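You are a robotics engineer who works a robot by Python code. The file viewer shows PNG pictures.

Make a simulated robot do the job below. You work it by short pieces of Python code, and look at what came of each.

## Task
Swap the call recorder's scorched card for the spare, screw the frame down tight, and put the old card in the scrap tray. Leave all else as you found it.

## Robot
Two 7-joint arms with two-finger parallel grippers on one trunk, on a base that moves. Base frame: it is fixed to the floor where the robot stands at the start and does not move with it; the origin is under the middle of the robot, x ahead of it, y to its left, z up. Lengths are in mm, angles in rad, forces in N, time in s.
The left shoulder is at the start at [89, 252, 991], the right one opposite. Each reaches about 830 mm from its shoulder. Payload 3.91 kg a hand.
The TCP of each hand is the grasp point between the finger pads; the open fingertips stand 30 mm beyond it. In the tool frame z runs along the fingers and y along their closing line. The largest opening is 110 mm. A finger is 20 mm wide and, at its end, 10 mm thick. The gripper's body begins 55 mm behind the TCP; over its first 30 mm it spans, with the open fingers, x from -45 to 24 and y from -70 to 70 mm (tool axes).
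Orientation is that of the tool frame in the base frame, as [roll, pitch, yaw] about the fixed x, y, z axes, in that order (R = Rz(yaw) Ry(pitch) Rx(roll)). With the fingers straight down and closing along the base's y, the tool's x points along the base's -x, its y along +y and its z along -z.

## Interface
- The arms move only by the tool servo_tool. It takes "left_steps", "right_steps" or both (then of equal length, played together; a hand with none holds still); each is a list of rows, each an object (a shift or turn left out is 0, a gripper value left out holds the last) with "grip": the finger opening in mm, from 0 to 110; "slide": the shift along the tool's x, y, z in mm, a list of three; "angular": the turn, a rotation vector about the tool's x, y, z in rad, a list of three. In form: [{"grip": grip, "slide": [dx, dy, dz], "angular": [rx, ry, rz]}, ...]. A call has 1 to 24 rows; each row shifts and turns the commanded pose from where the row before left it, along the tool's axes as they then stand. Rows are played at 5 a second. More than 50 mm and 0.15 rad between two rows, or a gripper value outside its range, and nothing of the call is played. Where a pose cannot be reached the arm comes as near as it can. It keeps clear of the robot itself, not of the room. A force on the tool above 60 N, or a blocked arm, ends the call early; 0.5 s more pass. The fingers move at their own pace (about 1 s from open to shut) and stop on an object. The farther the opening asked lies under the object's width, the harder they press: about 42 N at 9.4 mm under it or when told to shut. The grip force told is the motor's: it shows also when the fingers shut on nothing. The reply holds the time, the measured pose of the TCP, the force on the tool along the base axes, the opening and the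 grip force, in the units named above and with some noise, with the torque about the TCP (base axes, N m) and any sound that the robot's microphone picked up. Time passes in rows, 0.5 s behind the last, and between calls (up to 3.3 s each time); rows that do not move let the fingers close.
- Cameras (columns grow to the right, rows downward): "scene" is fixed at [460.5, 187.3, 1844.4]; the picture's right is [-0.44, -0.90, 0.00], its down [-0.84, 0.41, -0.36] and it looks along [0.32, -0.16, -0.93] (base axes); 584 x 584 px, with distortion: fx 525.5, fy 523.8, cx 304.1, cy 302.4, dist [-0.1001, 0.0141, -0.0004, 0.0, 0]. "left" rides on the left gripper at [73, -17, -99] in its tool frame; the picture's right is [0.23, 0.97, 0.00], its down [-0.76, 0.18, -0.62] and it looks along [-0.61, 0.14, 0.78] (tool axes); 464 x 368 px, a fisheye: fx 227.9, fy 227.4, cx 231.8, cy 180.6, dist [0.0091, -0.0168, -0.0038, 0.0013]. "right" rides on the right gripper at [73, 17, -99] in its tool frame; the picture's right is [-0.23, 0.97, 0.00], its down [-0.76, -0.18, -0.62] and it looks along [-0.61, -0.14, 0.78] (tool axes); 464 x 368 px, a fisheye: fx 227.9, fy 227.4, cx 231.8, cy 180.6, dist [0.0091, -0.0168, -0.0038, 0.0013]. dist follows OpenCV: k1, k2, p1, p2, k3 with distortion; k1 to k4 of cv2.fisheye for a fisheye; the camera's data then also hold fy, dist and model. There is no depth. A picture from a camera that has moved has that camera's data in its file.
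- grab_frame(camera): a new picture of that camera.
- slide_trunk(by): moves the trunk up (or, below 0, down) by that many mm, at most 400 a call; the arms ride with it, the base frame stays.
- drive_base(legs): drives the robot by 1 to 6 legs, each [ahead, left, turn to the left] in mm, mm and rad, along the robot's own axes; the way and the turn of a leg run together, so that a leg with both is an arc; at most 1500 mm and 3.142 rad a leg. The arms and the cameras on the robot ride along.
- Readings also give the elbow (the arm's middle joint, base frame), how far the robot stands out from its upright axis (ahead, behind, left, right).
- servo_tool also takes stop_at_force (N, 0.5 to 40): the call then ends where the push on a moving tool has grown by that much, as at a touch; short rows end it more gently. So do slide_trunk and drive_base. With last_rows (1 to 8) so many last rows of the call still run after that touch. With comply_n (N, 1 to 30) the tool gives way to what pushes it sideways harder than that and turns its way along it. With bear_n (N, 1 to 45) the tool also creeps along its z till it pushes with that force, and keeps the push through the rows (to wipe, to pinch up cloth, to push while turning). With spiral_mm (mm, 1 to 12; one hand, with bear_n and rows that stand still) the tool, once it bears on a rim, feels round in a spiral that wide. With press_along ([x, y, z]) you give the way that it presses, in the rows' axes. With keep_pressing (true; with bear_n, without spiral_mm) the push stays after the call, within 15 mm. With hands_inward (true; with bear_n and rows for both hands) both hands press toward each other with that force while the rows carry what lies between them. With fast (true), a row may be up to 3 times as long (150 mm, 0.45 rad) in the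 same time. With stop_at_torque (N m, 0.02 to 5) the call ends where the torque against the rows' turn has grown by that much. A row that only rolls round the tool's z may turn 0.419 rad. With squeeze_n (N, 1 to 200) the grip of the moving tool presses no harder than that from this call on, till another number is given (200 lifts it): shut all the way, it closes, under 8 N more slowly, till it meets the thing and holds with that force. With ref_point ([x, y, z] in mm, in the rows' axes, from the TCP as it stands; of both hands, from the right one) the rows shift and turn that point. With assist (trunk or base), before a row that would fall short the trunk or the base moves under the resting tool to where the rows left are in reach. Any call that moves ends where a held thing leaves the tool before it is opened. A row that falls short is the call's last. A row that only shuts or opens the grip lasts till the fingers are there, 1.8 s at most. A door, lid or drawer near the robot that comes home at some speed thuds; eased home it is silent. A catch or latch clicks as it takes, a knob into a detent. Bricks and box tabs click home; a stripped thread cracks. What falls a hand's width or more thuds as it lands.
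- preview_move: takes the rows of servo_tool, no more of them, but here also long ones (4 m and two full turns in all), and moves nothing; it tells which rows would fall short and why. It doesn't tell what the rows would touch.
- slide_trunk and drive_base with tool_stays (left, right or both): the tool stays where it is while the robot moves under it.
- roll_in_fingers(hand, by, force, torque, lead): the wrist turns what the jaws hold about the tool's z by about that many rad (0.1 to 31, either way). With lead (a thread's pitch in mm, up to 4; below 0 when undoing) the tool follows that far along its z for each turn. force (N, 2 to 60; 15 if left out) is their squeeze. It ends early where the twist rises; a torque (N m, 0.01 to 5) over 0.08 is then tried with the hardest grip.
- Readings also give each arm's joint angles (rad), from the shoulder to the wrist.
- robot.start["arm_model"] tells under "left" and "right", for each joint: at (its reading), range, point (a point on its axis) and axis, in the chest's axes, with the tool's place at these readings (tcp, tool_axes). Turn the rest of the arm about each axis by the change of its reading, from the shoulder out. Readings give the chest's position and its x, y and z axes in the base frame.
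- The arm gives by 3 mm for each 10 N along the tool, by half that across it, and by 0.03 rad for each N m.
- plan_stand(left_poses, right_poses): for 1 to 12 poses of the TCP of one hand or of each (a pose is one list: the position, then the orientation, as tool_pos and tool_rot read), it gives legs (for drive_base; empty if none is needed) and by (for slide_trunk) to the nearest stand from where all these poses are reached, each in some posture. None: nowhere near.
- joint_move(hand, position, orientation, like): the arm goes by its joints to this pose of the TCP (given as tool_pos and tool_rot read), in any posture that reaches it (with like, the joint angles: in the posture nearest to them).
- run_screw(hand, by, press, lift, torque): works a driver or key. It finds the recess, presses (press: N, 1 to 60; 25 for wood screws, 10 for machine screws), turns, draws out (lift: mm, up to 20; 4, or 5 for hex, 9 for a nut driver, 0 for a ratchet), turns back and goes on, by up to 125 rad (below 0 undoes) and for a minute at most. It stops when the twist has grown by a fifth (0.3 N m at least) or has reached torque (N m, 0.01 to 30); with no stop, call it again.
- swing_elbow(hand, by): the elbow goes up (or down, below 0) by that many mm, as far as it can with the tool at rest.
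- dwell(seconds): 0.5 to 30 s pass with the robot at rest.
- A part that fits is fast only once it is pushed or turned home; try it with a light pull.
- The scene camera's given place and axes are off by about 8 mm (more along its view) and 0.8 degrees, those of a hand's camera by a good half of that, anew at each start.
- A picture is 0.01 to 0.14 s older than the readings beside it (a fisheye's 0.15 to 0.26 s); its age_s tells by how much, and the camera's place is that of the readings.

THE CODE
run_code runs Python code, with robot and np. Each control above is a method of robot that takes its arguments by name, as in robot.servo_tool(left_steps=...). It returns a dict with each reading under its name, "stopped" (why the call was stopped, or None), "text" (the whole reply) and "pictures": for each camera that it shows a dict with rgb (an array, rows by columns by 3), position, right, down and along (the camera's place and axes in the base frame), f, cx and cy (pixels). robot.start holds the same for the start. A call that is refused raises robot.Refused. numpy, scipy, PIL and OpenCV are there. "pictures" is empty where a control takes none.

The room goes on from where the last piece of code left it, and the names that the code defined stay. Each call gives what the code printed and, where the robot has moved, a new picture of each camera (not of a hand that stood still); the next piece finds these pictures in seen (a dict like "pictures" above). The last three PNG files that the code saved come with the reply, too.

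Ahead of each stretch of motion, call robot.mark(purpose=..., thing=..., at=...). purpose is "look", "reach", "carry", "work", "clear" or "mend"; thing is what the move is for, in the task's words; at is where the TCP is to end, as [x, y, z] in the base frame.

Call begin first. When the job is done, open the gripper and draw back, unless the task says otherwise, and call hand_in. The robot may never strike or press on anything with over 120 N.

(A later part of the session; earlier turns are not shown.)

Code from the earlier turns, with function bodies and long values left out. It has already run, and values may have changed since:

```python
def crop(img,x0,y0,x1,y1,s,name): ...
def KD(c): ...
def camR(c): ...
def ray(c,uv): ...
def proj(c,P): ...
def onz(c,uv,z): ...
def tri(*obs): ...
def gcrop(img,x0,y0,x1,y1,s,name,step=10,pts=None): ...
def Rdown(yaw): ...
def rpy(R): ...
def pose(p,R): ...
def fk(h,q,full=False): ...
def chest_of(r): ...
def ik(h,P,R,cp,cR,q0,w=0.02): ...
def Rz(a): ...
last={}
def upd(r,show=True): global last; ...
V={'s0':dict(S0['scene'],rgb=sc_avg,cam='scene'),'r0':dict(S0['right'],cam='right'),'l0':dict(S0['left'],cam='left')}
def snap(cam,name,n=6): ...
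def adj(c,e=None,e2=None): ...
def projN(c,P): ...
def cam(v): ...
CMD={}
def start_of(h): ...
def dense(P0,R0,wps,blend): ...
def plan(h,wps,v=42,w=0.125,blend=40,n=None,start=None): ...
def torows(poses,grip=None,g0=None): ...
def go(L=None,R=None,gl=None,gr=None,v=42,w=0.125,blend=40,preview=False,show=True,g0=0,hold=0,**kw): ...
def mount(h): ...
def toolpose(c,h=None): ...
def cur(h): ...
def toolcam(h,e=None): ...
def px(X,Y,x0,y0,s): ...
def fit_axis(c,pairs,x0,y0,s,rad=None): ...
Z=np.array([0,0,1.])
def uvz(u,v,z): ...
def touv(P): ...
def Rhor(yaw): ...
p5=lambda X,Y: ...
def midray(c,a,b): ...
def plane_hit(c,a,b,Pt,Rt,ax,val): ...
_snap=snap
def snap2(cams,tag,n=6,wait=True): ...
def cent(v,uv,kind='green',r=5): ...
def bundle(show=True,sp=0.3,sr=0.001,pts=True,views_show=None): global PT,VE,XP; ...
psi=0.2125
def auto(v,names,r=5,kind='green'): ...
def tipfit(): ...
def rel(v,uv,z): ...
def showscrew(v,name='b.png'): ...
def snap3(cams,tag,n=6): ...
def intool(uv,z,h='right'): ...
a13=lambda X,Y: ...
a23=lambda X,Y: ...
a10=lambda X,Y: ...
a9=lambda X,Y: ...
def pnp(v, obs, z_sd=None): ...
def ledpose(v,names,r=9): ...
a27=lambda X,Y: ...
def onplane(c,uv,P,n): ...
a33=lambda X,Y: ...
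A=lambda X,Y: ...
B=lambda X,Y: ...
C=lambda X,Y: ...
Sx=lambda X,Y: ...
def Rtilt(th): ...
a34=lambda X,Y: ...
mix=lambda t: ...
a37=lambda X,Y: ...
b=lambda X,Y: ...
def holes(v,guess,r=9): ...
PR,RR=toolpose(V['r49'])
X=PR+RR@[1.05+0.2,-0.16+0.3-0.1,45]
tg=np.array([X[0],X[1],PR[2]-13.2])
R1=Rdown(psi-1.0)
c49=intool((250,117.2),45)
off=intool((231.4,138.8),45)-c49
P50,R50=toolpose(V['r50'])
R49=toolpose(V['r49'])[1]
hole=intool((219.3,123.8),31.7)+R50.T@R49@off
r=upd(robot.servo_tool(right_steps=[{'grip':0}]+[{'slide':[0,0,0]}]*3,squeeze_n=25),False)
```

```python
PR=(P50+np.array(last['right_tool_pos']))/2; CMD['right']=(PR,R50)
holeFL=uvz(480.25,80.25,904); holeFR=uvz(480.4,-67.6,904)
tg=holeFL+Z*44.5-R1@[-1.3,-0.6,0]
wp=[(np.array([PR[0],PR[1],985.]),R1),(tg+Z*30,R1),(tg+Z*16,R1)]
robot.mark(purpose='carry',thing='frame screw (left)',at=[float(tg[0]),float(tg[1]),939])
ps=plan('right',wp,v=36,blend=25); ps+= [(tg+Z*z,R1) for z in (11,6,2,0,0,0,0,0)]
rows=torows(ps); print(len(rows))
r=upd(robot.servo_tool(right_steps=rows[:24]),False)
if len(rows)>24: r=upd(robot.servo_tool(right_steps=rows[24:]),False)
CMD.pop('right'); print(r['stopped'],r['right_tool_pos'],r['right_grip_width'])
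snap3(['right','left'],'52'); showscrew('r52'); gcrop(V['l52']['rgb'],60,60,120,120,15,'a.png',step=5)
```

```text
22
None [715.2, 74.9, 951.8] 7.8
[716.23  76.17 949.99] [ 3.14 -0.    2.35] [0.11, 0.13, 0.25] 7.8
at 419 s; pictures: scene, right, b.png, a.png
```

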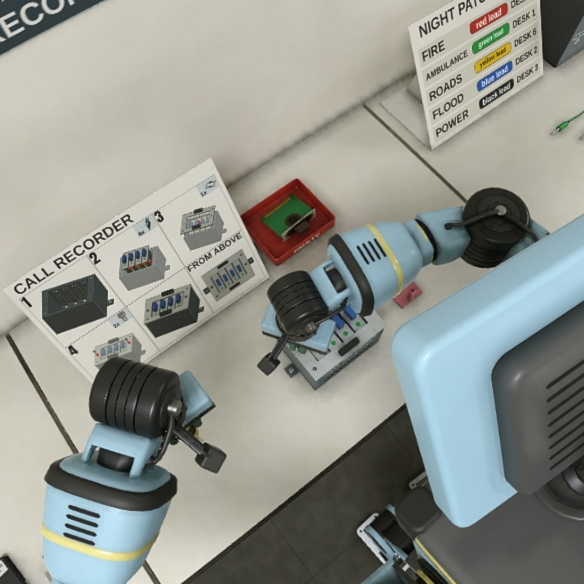

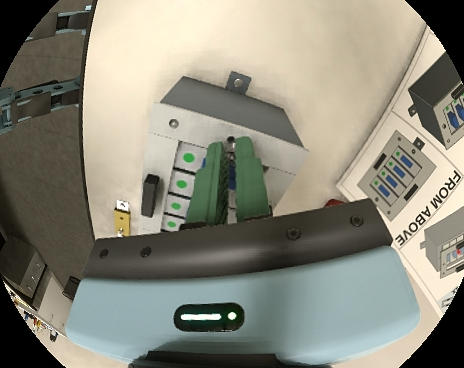

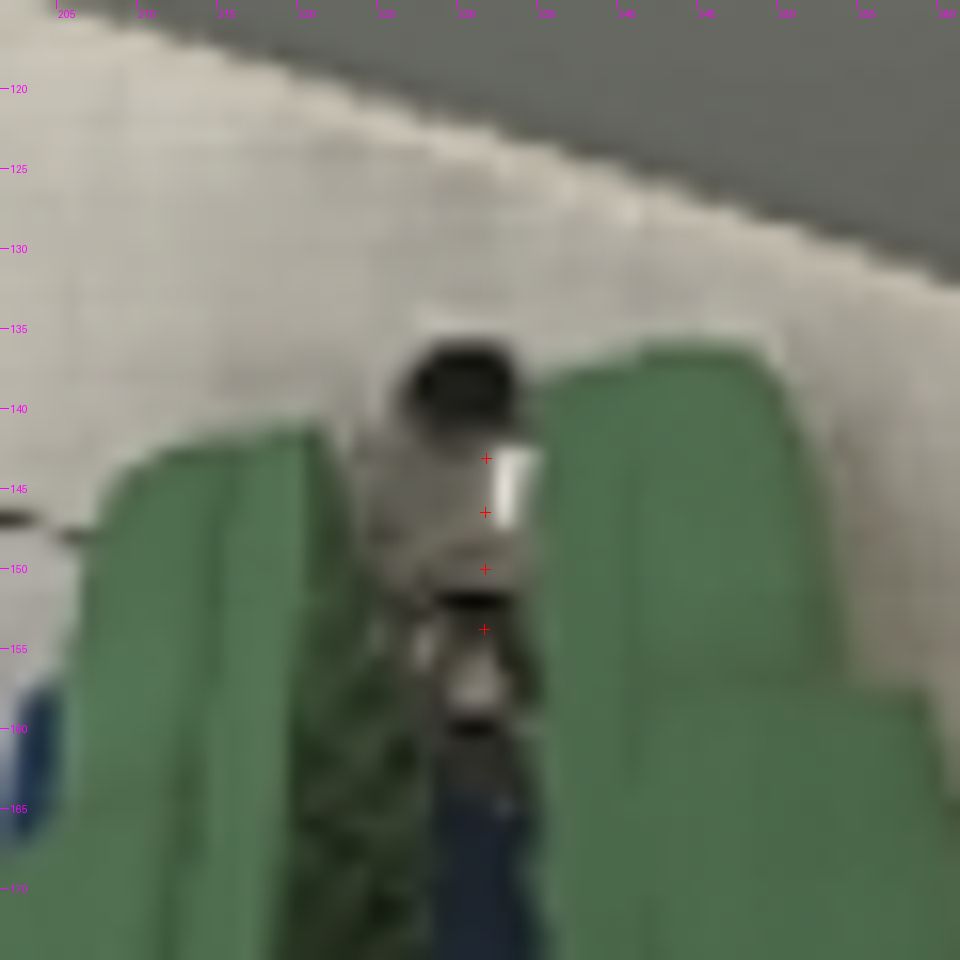

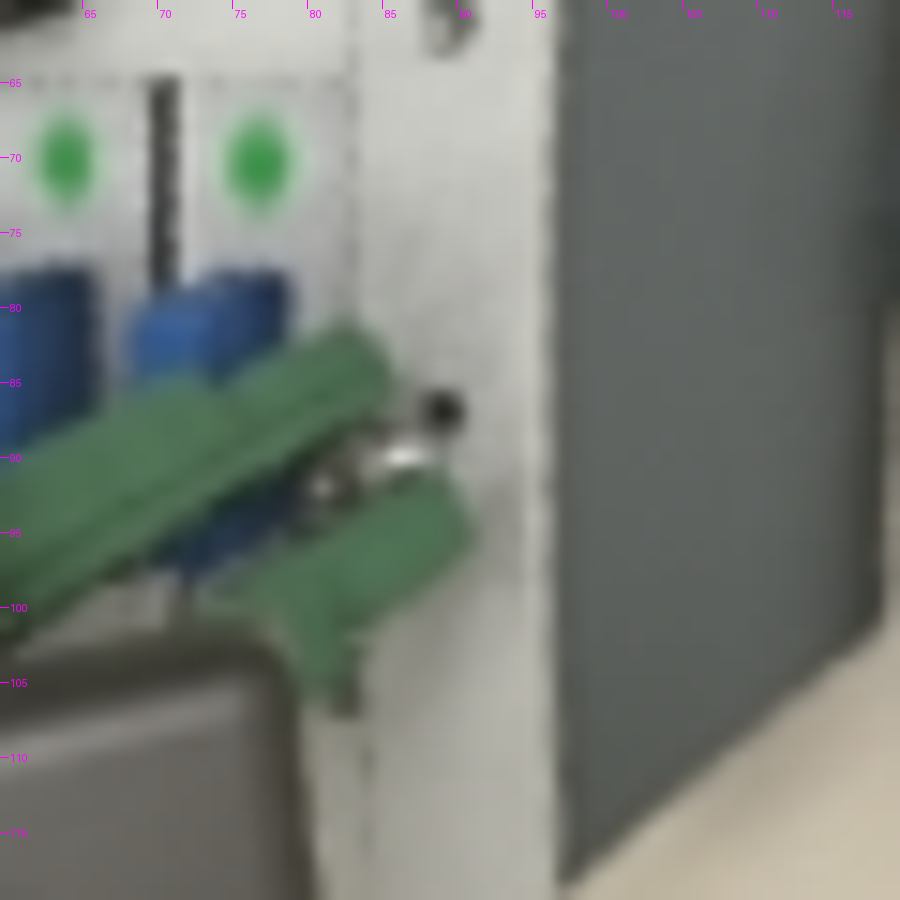

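```python
_snap('right','r52',24)
def stretch(v,x0,y0,x1,y1,s,name,pts=None,lo=1,hi=99):
    im=V[v]['rgb'].astype(float); w=im[y0:y1,x0:x1]; a,b_=np.percentile(w,lo),np.percentile(w,hi)
    gcrop((np.clip((im-a)/(b_-a),0,1)*255).astype(np.uint8),x0,y0,x1,y1,s,name,step=2,pts=pts)
stretch('r52',220,132,242,165,30,'a.png')
print(np.round(V['r52']['rgb'][135:163,224:238].mean(2)).astype(int))
HP=ledpose('r52',['led1','led2'],7); print(touv(HP[0]),HP[1].T@(holeFL-HP[0]))
zt=HP[0][2]-904; print('hole',intool((230.4,139.2),zt),'tip',intool((232.3,144.8),38),'head',intool((231,155.3),26.5))
```

```text
[[165 161 160 164 174 179 174 169 168 167 169 167 165 165]
 [161 161 162 157 143 102  90  86  91 118 154 167 167 168]
 [156 161 158 136  87  35  21  18  24  59 128 155 153 149]
 [149 156 139  93  27  27  28  27  23  25  95 123 116 100]
 [142 154 116  64  23  29  30  30  27  25  69  89  88  84]
 [138 148 107  63  43  31  28  26  24  33  74  90  88  84]
 [125 129 106  79  58  41  42  44  44  46  68  81  87  86]
 [107 107 105  93  70  56  60  68  78  90  90  87  85  86]
 [ 94  98  93  87  85  74  71  81 113 183 177 133  86  86]
 [106 102  94  89  90  90  93  99 122 208 169 119  82  86]
 [100  94  92  91  91  90  92 101 128 215 153 104  81  86]
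 [ 92  85  88  91  92  90  94 105 129 209 139  95  83  87]
 [ 86  75  82  89  93  92 100 108 123 182 128  94  85  87]
 [ 77  64  70  85  98 101 100  99  99 109 106  99  90  87]
 [ 71  75  83  92  96  90  80  78  85  95 103  99  91  87]
 [ 60  69  85  90  78  84  85  89  97 102  97  92  89  86]
 [ 50  58  73  77  63  69  73  79  84  88  85  85  88  86]
 [ 51  54  52  57  67  35  15   8  13  31  65  84  90  86]
 [ 50  63  55  49  52  63  44  33  37  40  63  82  92  87]
 [ 54  81  64  62  93  78  53  43  48  40  58  80  94  87]
 [ 61  76  64  73 113  76  61  63  70  39  48  71  91  87]
 [ 62  51  54  72  92  62  74  94  99  43  35  57  84  88]
 [ 48  45  52  58  60  62  88 109 114  76  41  50  84  87]
 [ 39  38  46  55  58  56  95 121 115  76  45  52  81  86]
 [ 42  46  50  55  56  51  63  70  69  65  65  73  83  86]
 [ 51  57  54  51  52  50  28  16  23  52  81  91  89  86]
 [ 59  60  41  35  52  52  43  40  42  39  58  77  89  86]
 [ 58  53  33  29  47  39  42  44  43  39  52  72  91  86]]
[480.44  80.84 950.58] [-0.41 -0.67 46.58]
hole [ 0.07 -1.18 46.58] tip [-0.34  0.23 38.  ] head [-1.94 -1.04 26.5 ]
at 419 s; pictures: a.png
```

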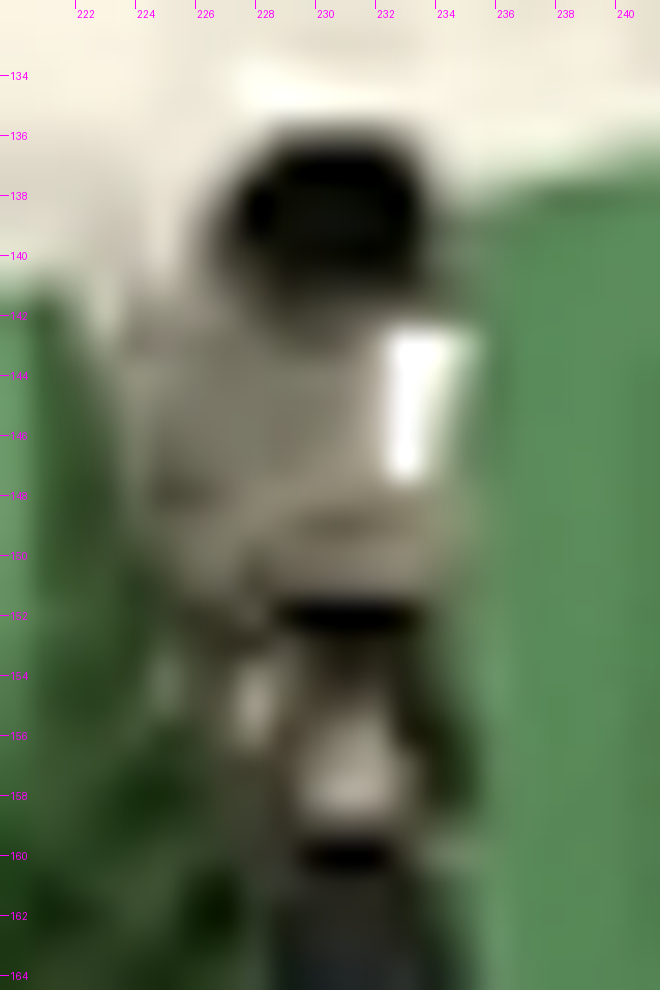

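```python
rows=[{'slide':[0.2,-1.5,2]},{'slide':[0,0,2]},{'slide':[0,0,2]}]+[{'slide':[0,0,1]}]*10
r=upd(robot.servo_tool(right_steps=rows,stop_at_force=2.5),False); print(r['stopped'],r['right_tool_pos'],r['right_wrist_force'],[l for l in r['text'].split('\n') if 'heard' in l])
snap2(['right','left'],'53',12); showscrew('r53'); stretch('r53',220,132,242,165,30,'a.png')
HP=ledpose('r53',['led1','led2'],7); print(touv(HP[0]),HP[1].T@(holeFL-HP[0])); gcrop(V['l53']['rgb'],70,70,110,110,22,'c.png',step=5)
```

```text
stopped in row 11 (right hand): the force on the tool changed by as much as was asked; the commanded pose now lies on the row's line, as far along as the tool got [715.3, 75.3, 938.9] [0.0, 1.0, 1.4] []
[714.66  75.15 938.54] [ 3.14 -0.    2.35] [-0.1, 1.08, 0.56] 8.2
[478.66  80.83 938.94] [-1.42  0.8  34.94]
at 423 s; pictures: scene, right, b.png, a.png, c.png
```

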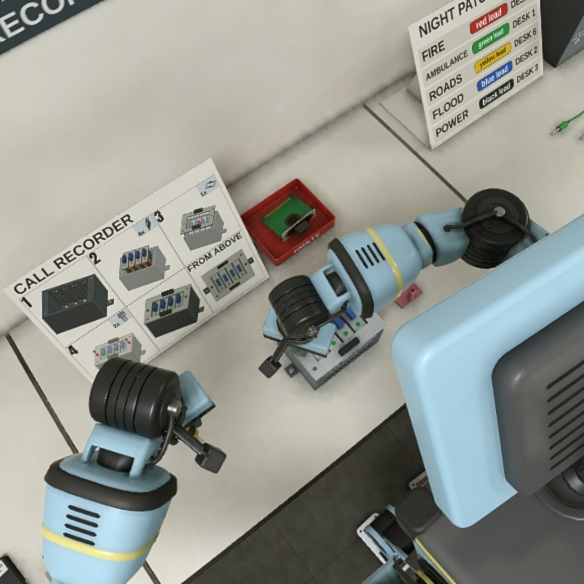

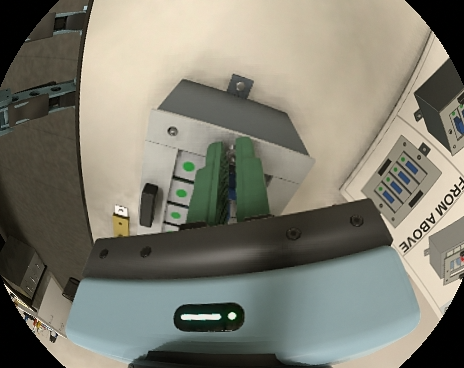

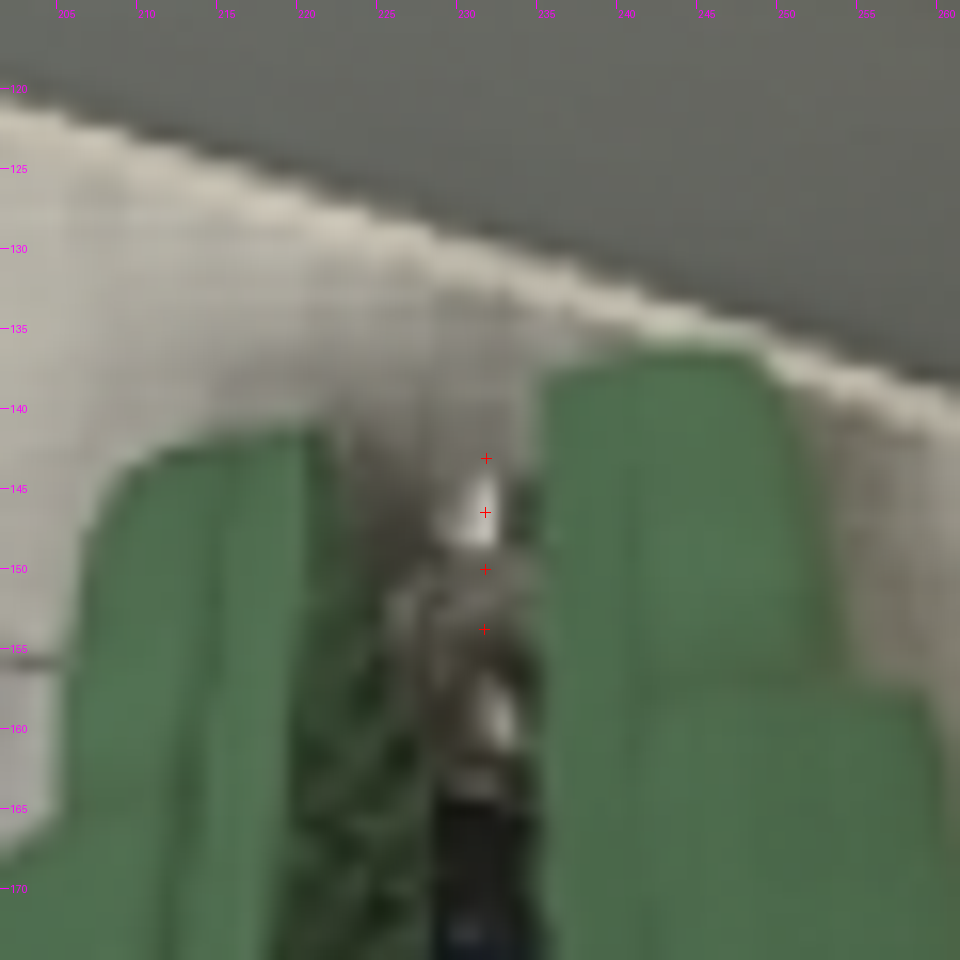

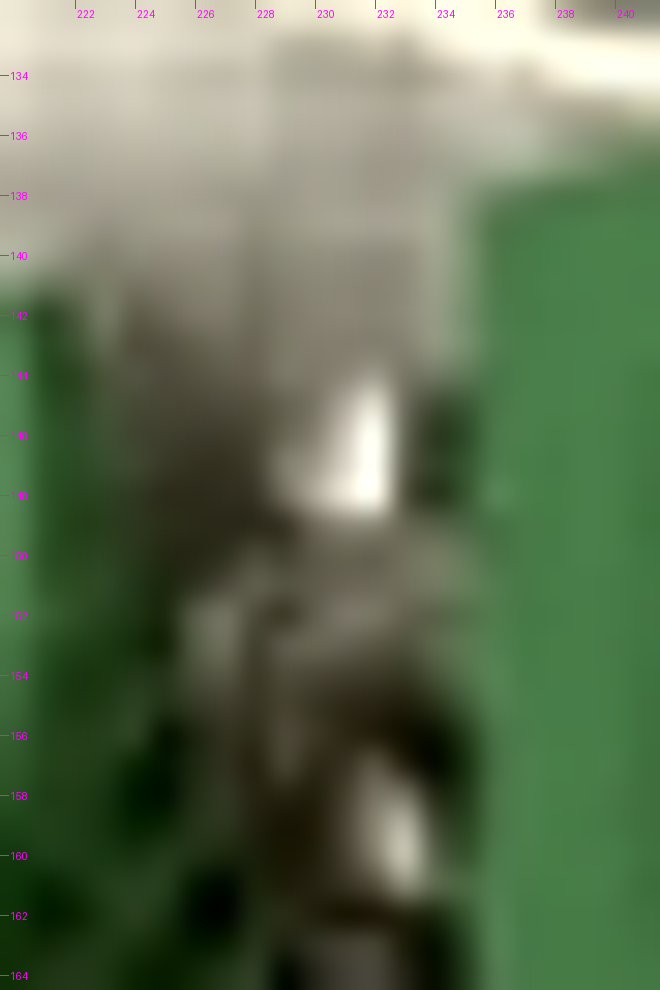

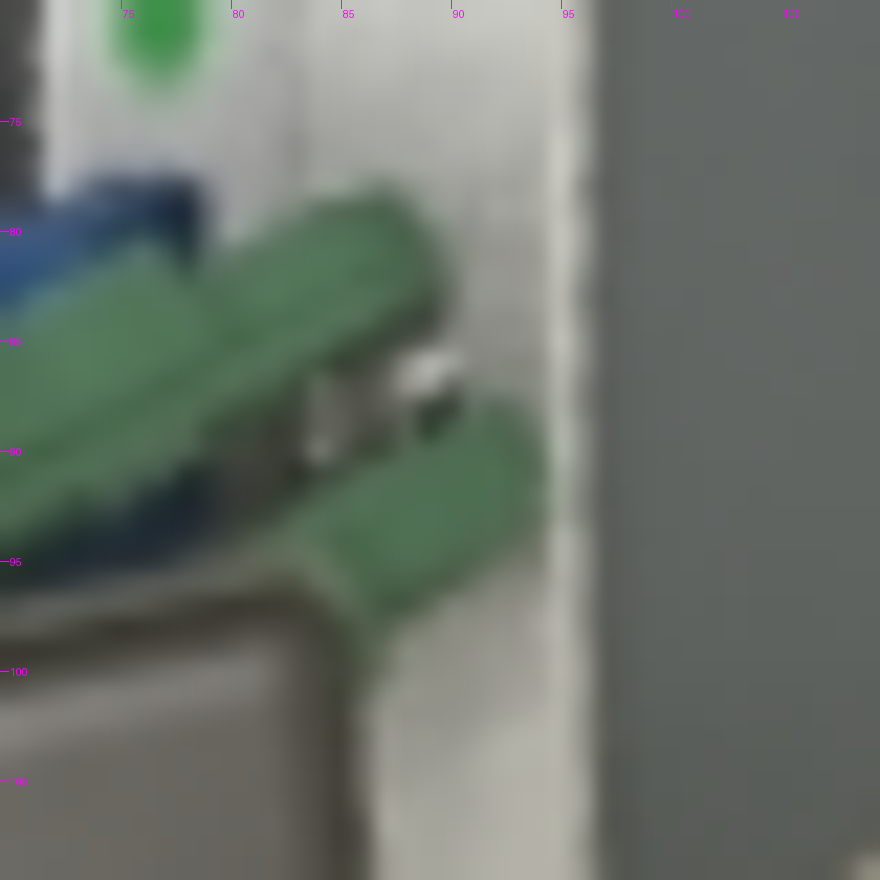

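```python
_snap('left','l53',24); _snap('left','l53b',1)
LPp=ledpose('l53',['led1','led2'],4); cl=cam('l53'); cr=cam('r53')
print('vertical in left',projN(cl,[holeFL+Z*z for z in (0,4,7)]),'\nvertical in right',projN(cr,[holeFL+Z*z for z in (0,4,7)]))
for ql,qr in [((85.3,88.6),(231,156)),((84.0,88.6),(231,158.3))]:
    X,e=tri((cl,ql),(cr,qr)); print(touv(X)-touv(holeFL),HP[1].T@(X-HP[0]),e)
ledpose('l52',['led1','led2'],4); P52=ledpose('r52',['led1','led2'],7)
for ql,qr in [((81.3,92),(231,155.8)),((87,90),(233,144.8))]:
    X,e=tri((cam('l52'),ql),(cam('r52'),qr)); print('before',P52[1].T@(X-P52[0]),e)
stretch('l53',78,80,98,98,45,'a.png',pts=projN(cl,[holeFL+Z*z for z in (0,4,7)])); stretch('l52',75,82,95,100,45,'b.png')
stretch('r53',220,138,242,170,30,'c.png',pts=projN(cr,[holeFL+Z*z for z in (0,4,7)]),hi=93)
```

```text
vertical in left [[89.15 87.28]
 [87.92 88.01]
 [86.98 88.56]] 
vertical in right [[233.4  147.99]
 [233.44 150.83]
 [233.47 153.04]]
[-2.28  1.29 14.07] [ 0.93 -0.33 20.87] [array([0., 0.]), array([-0. ,  0.1])]
[-1.52 -1.78 12.69] [-2.08 -1.36 22.24] [array([0.3, 0.1]), array([-0.5,  0.6])]
before [ 2.29 -0.1  18.7 ] [array([0.1, 0. ]), array([-0.2,  0.2])]
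before [ 1.36  1.41 35.03] [array([-0.2, -0.1]), array([ 0.3, -0.3])]
at 423 s; pictures: a.png, b.png, c.png
```

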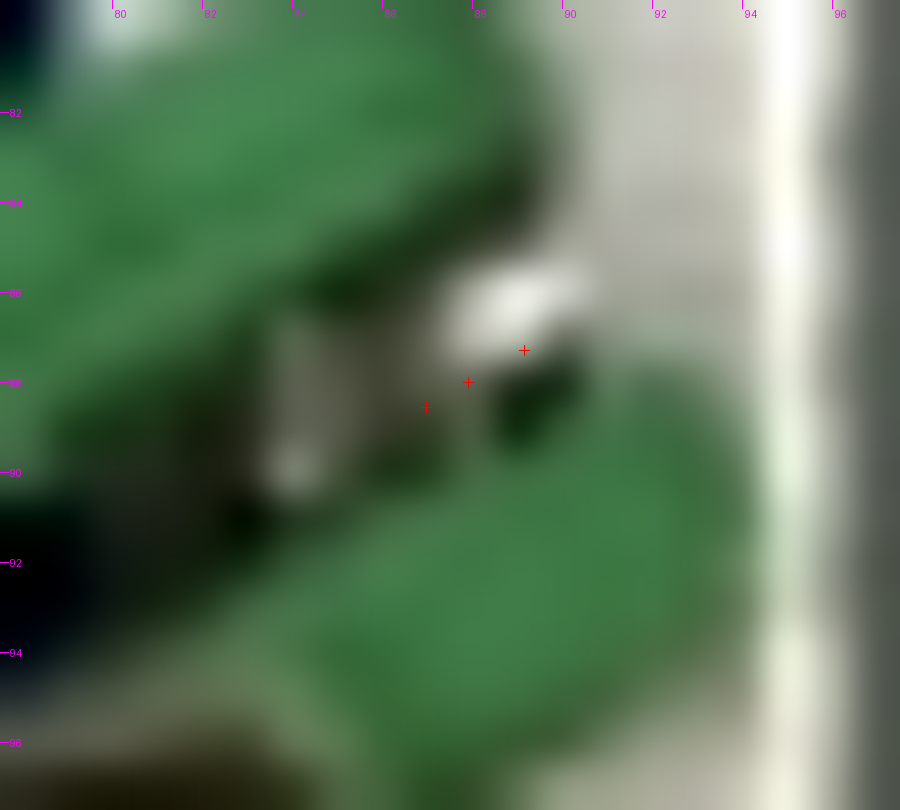

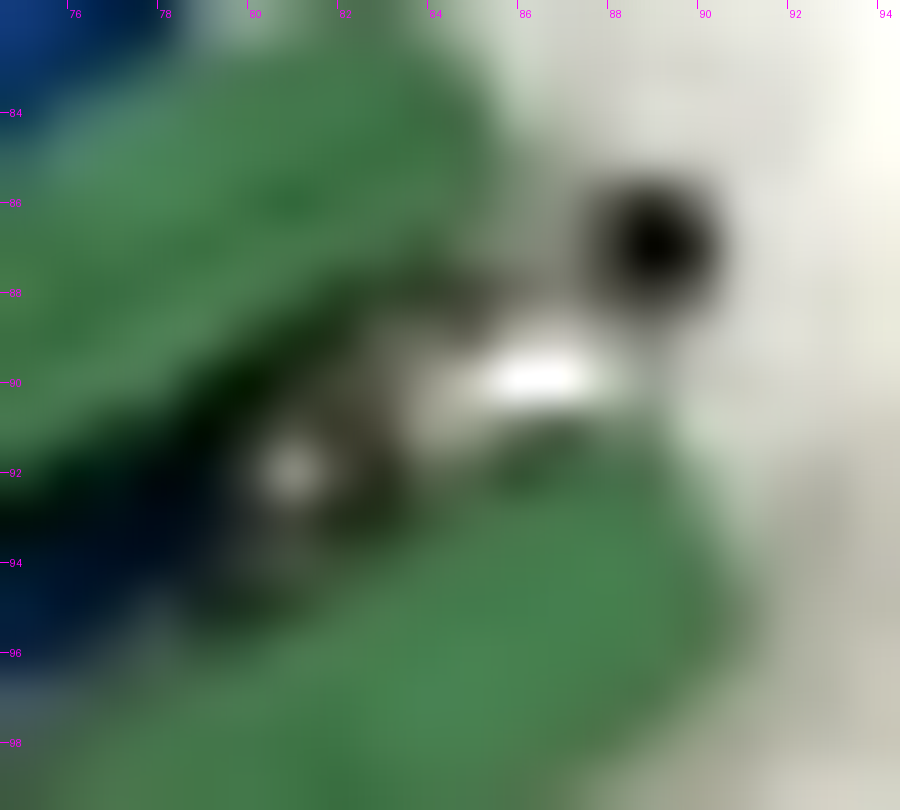

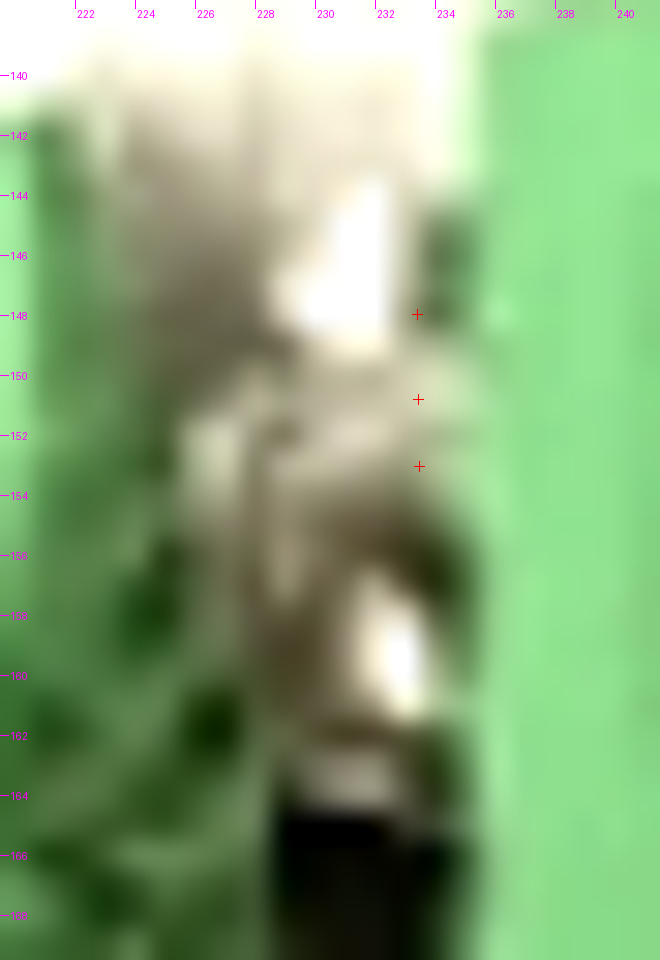

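```python
rows=[{'slide':[0.9,0.55,0]}]*2+[{'slide':[0,0,0]}]*4
r=upd(robot.servo_tool(right_steps=rows),False); print(r['stopped'],r['right_tool_pos'],r['right_mean force'],r['right_grip_width'])
snap3(['right','left'],'54',20)
HP=ledpose('r54',['led1','led2'],7); print(touv(HP[0]),HP[1].T@(holeFL-HP[0])); ledpose('l54',['led1','led2'],4)
stretch('l54',78,80,98,98,45,'a.png',pts=projN(cam('l54'),[holeFL+Z*z for z in (0,4,7)]))
stretch('r54',220,138,242,170,30,'c.png',pts=projN(cam('r54'),[holeFL+Z*z for z in (0,4,7)]),hi=97)
```

```text
None [714.0, 76.0, 938.3] [0.42, 0.09, -0.1] 8.2
[478.6   82.04 938.81] [-2.43  0.28 34.81]
at 424 s; pictures: scene, a.png, c.png
```

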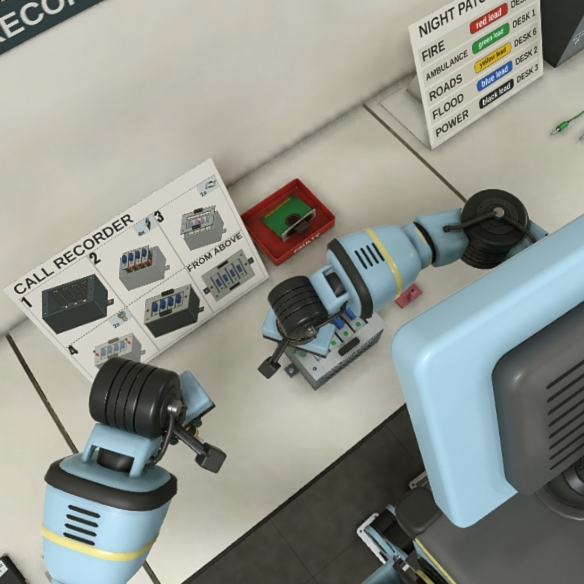

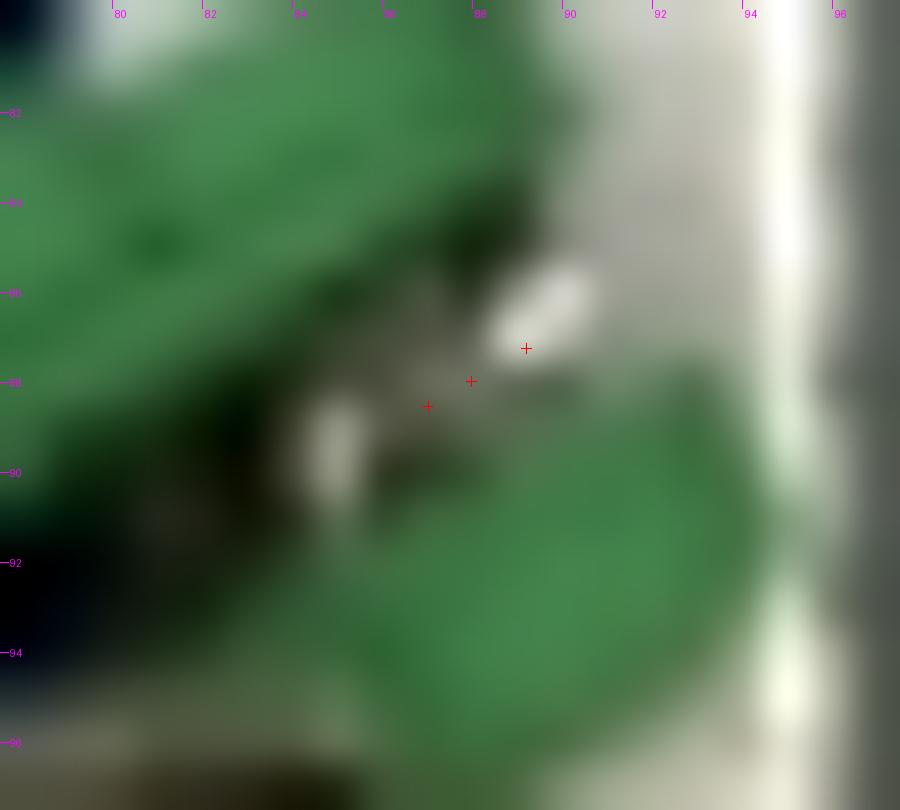

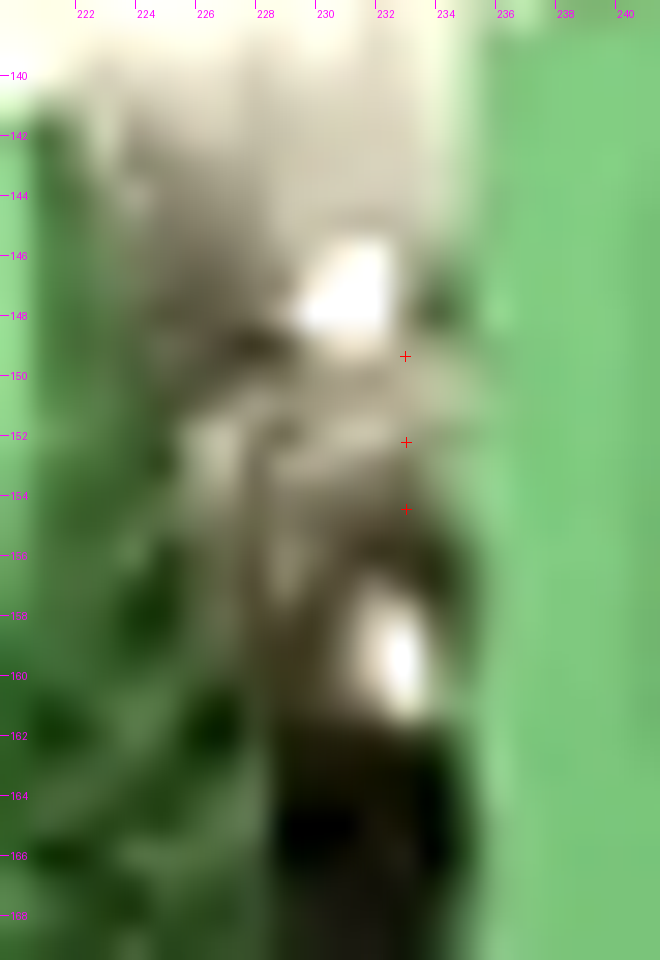

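```python
rows=[{'slide':[0,0.4,0.5]}]+[{'slide':[0,0,0.6]}]*7
r=upd(robot.servo_tool(right_steps=rows,stop_at_force=4),False); print(r['stopped'],r['right_tool_pos'],r['right_wrist_force'],r['right_grip_width'],[l for l in r['text'].split('\n') if 'heard' in l])
snap2(['right','left'],'55',20); print(last['right_mean force'],toolpose(V['r55'])[0])
HP=ledpose('r55',['led1','led2'],7); print(touv(HP[0]),HP[1].T@(holeFL-HP[0])); ledpose('l55',['led1','led2'],4)
stretch('l55',78,80,98,98,45,'a.png',pts=projN(cam('l55'),[holeFL+Z*z for z in (0,4,7)]))
stretch('r55',220,138,242,170,30,'c.png',pts=projN(cam('r55'),[holeFL+Z*z for z in (0,4,7)]),hi=97)
```

```text
stopped in row 8 (right hand): the force on the tool changed by as much as was asked; the commanded pose now lies on the row's line, as far along as the tool got [714.9, 75.6, 935.6] [2.0, -1.0, 0.6] 8.2 []
[2.28, -1.11, -0.02] [714.62  75.86 935.79]
[479.24  81.75 936.03] [-1.7  -0.23 32.04]
at 427 s; pictures: scene, a.png, c.png
```

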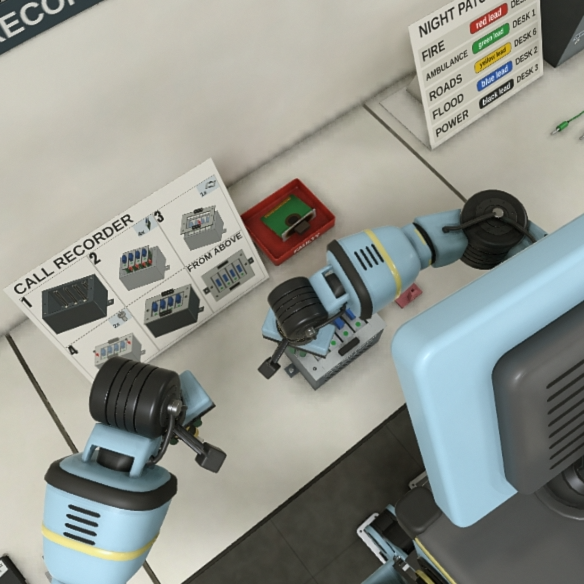

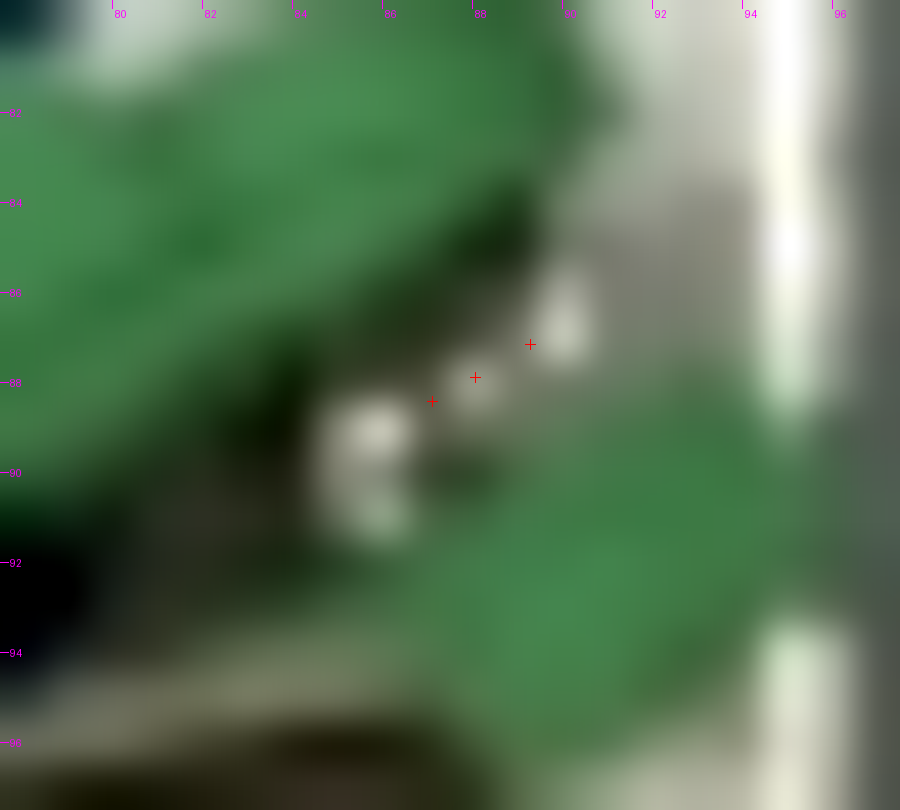

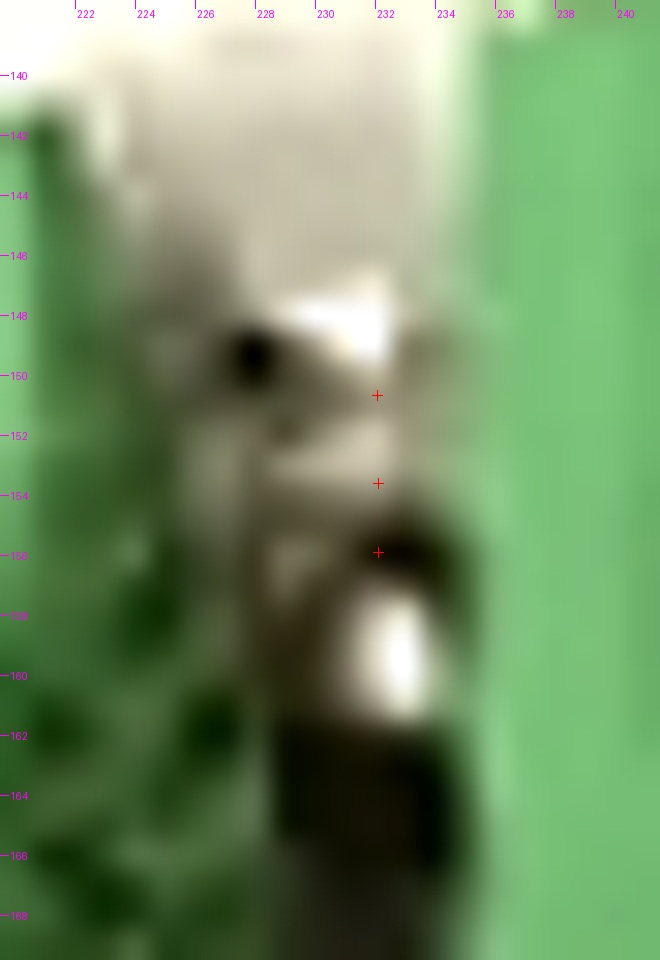

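```python
robot.mark(purpose='work',thing='frame screw (left)',at=[715,75.5,935])
rows=[{'slide':[-0.4,0.15,0]}]+[{'angular':[0,0,0.27]}]*12+[{'slide':[0,0,0]}]*2
try:
    r=upd(robot.servo_tool(right_steps=rows,bear_n=3,comply_n=2,ref_point=[-1.7,-0.4,30]),False)
except robot.Refused as e: print('refused',e)
print(r['stopped'],r['right_tool_pos'],r['right_tool_rot'],r['right_wrist_force'],r['right_torque'],r['right_grip_width'],r['right_joint angles'],[l for l in r['text'].split('\n') if l.split(':')[0] not in robot.start])
snap3(['right','left'],'56',12); showscrew('r56')
```

```text
None [716.9, 72.7, 934.8] [-3.135, -0.006, -0.896] [1.0, -1.0, 3.0] [-0.04, -0.01, 0.01] 8.2 [1.965, -0.023, -1.63, 1.358, -1.599, 1.506, 2.484] ['left_mean force: [-0.04, -0.47, -0.97]', 'right_mean force: [0.91, -1.38, 3.42]', "right joints allow a turn about the tool's z of: [0.524, -5.411]"]
[717.61  73.32 934.99] [-3.14 -0.   -0.89] [0.91, -1.38, 3.42] 8.2
at 430 s; pictures: scene, right, b.png
```

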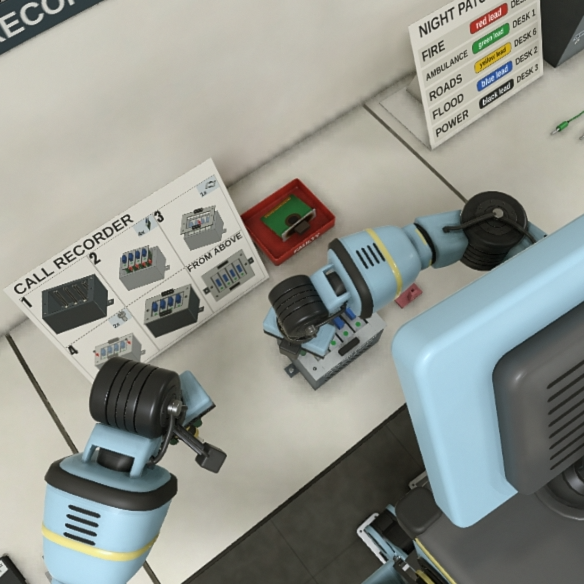

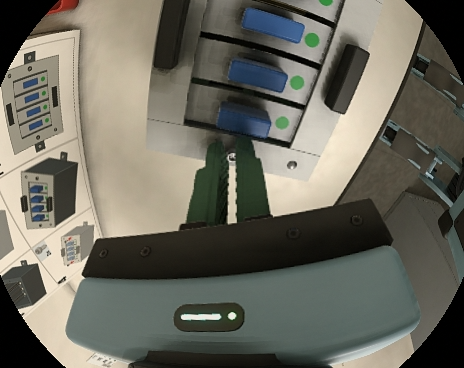

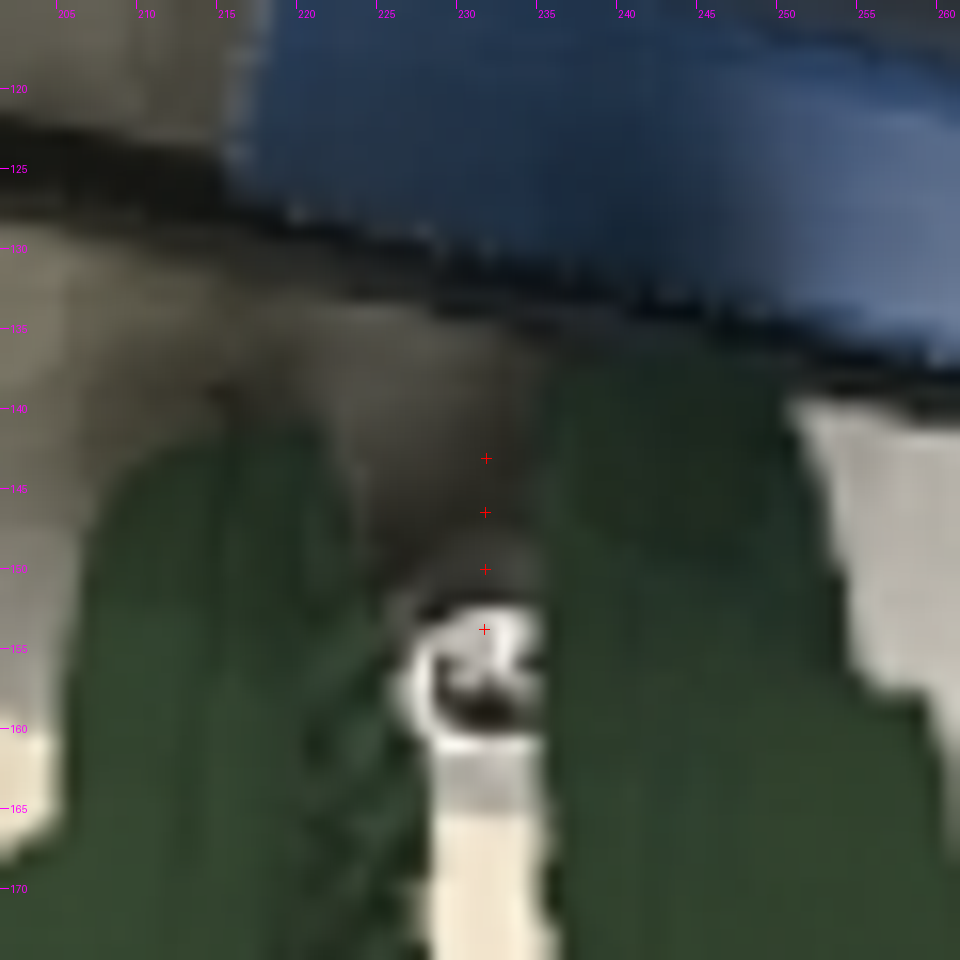

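```python
rows=[{'slide':[0,0,-1.5]},{'slide':[0,0,-1.3]}]+[{'slide':[0,0,0]}]*4
r=upd(robot.servo_tool(right_steps=rows),False); print(r['right_tool_pos'],r['right_mean force'],r['right_grip_width'],[l for l in r['text'].split('\n') if 'heard' in l])
snap3(['right'],'57',8); showscrew('r57')
for v in ['r56','r57']:
    HP=ledpose(v,['led1','led2'],9); print(touv(HP[0]),HP[1].T@(holeFL-HP[0]),np.round(HP[3][0][1],2))
```

```text
[716.9, 72.7, 934.8] [0.37, -0.05, -2.33] 8.2 []
[718.34  73.62 934.07] [-3.14 -0.01 -0.89] [0.37, -0.05, -2.33] 8.2
[481.32  78.29 935.28] [-2.35  0.22 31.27] [281.88 122.33]
[480.99  78.56 935.04] [-2.01  0.03 31.03] [281.86 122.31]
at 431 s; pictures: scene, b.png
```

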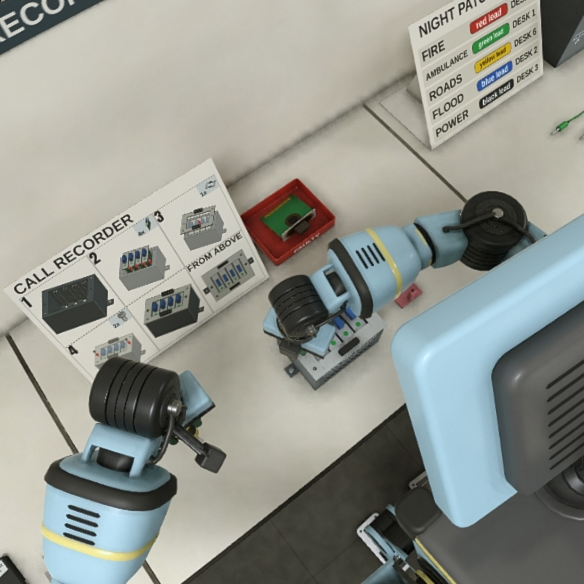

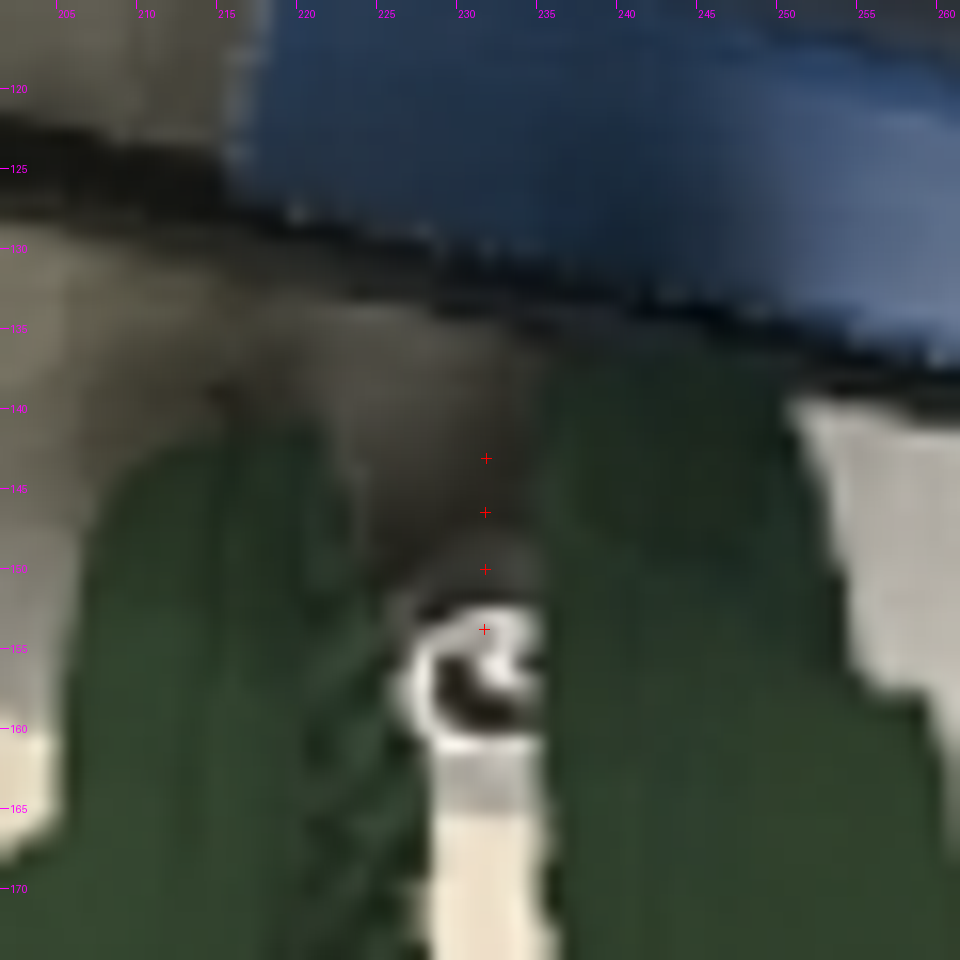

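```python
r=upd(robot.servo_tool(right_steps=[{'grip':15},{'slide':[-1.9,0.3,0]},{'slide':[0,0,0]},{'slide':[0,0,0]}]),False); print(r['right_tool_pos'],r['right_grip_width'])
snap3(['right'],'58',6); showscrew('r58','a.png')
HP=ledpose('r58',['led1','led2'],9); print(touv(HP[0]),HP[1].T@(holeFL-HP[0]))
```

```text
[714.1, 74.7, 938.4] 14.8
[713.9   75.9  938.31] [-3.14 -0.   -0.89] [-0.28, -0.01, -0.06] 14.8
[479.38  80.1  937.45] [ 0.14 -0.75 33.46]
at 432 s; pictures: scene, right, a.png
```

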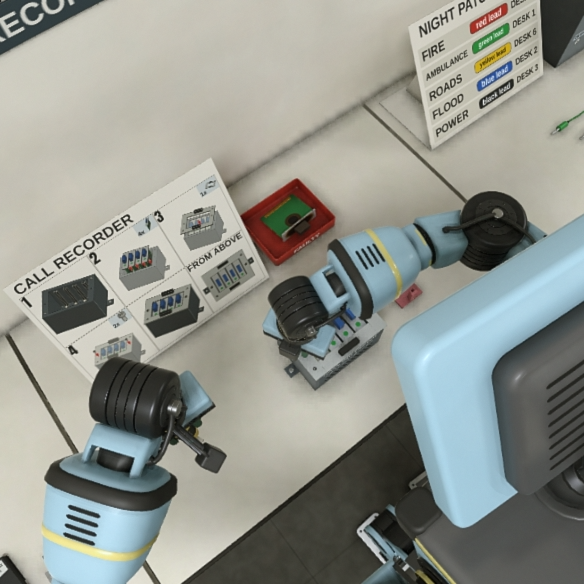

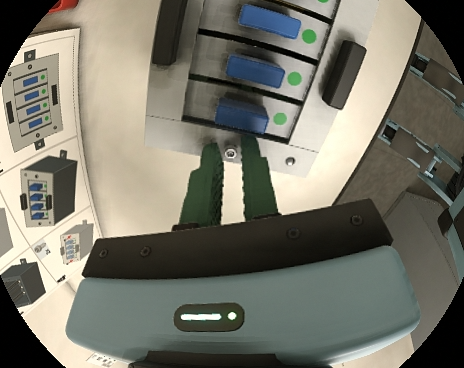

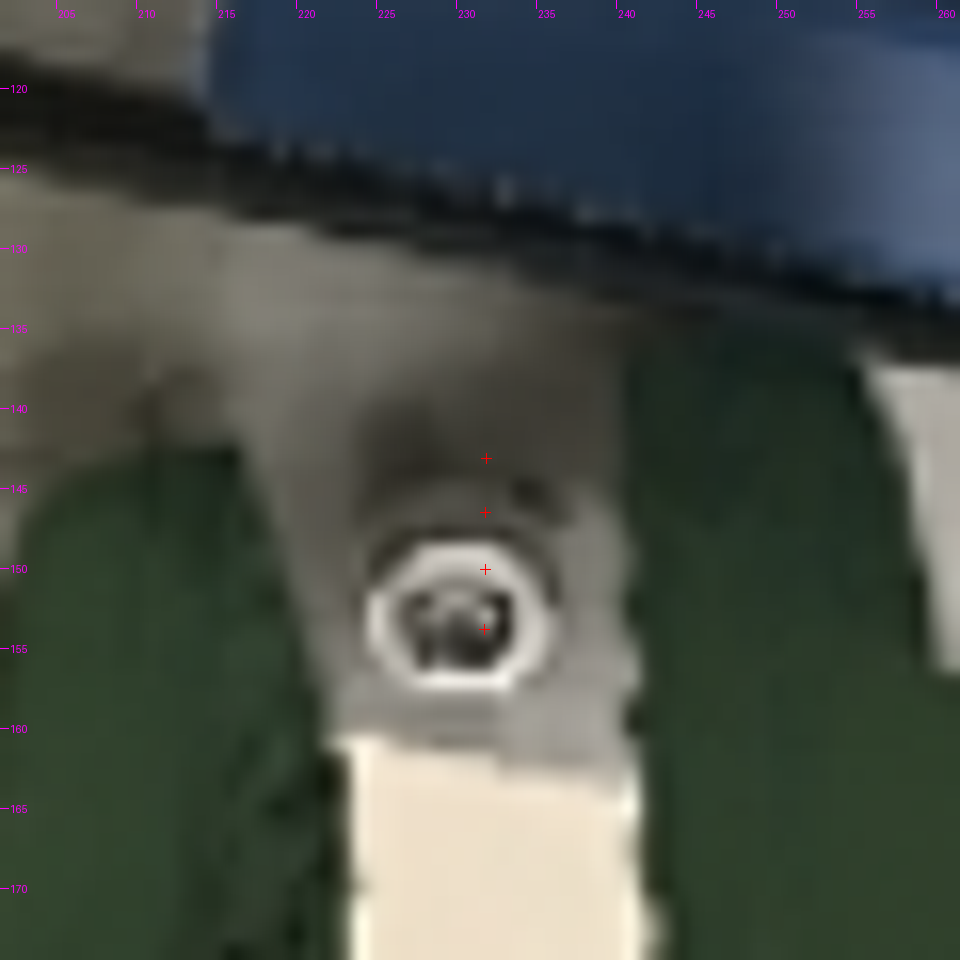

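```python
r=upd(robot.roll_in_fingers(hand='right',by=25,force=15,lead=0.7),False); print(r['text'][-140:],'|',r['stopped'],r['right_tool_pos'],r['right_grip_width'],r['right_joint angles'])
snap2(['right'],'59'); showscrew('r59')
```

```text
.5, -94.9, 1167.1]
chest axes: [[0.8904, 0.1856, -0.4156], [-0.204, 0.979, 0.0], [0.4069, 0.0848, 0.9095]]
fingers rolled: 19.024
strokes: 7 | None [714.9, 74.2, 935.3] 14.4 [1.848, -0.04, -1.48, 1.342, -1.751, 1.648, 2.646]
[716.74  74.93 934.97] [-3.14 -0.02 -1.07] [0.11, 0.02, -0.14] 14.4
at 493 s; pictures: scene, right, b.png
```

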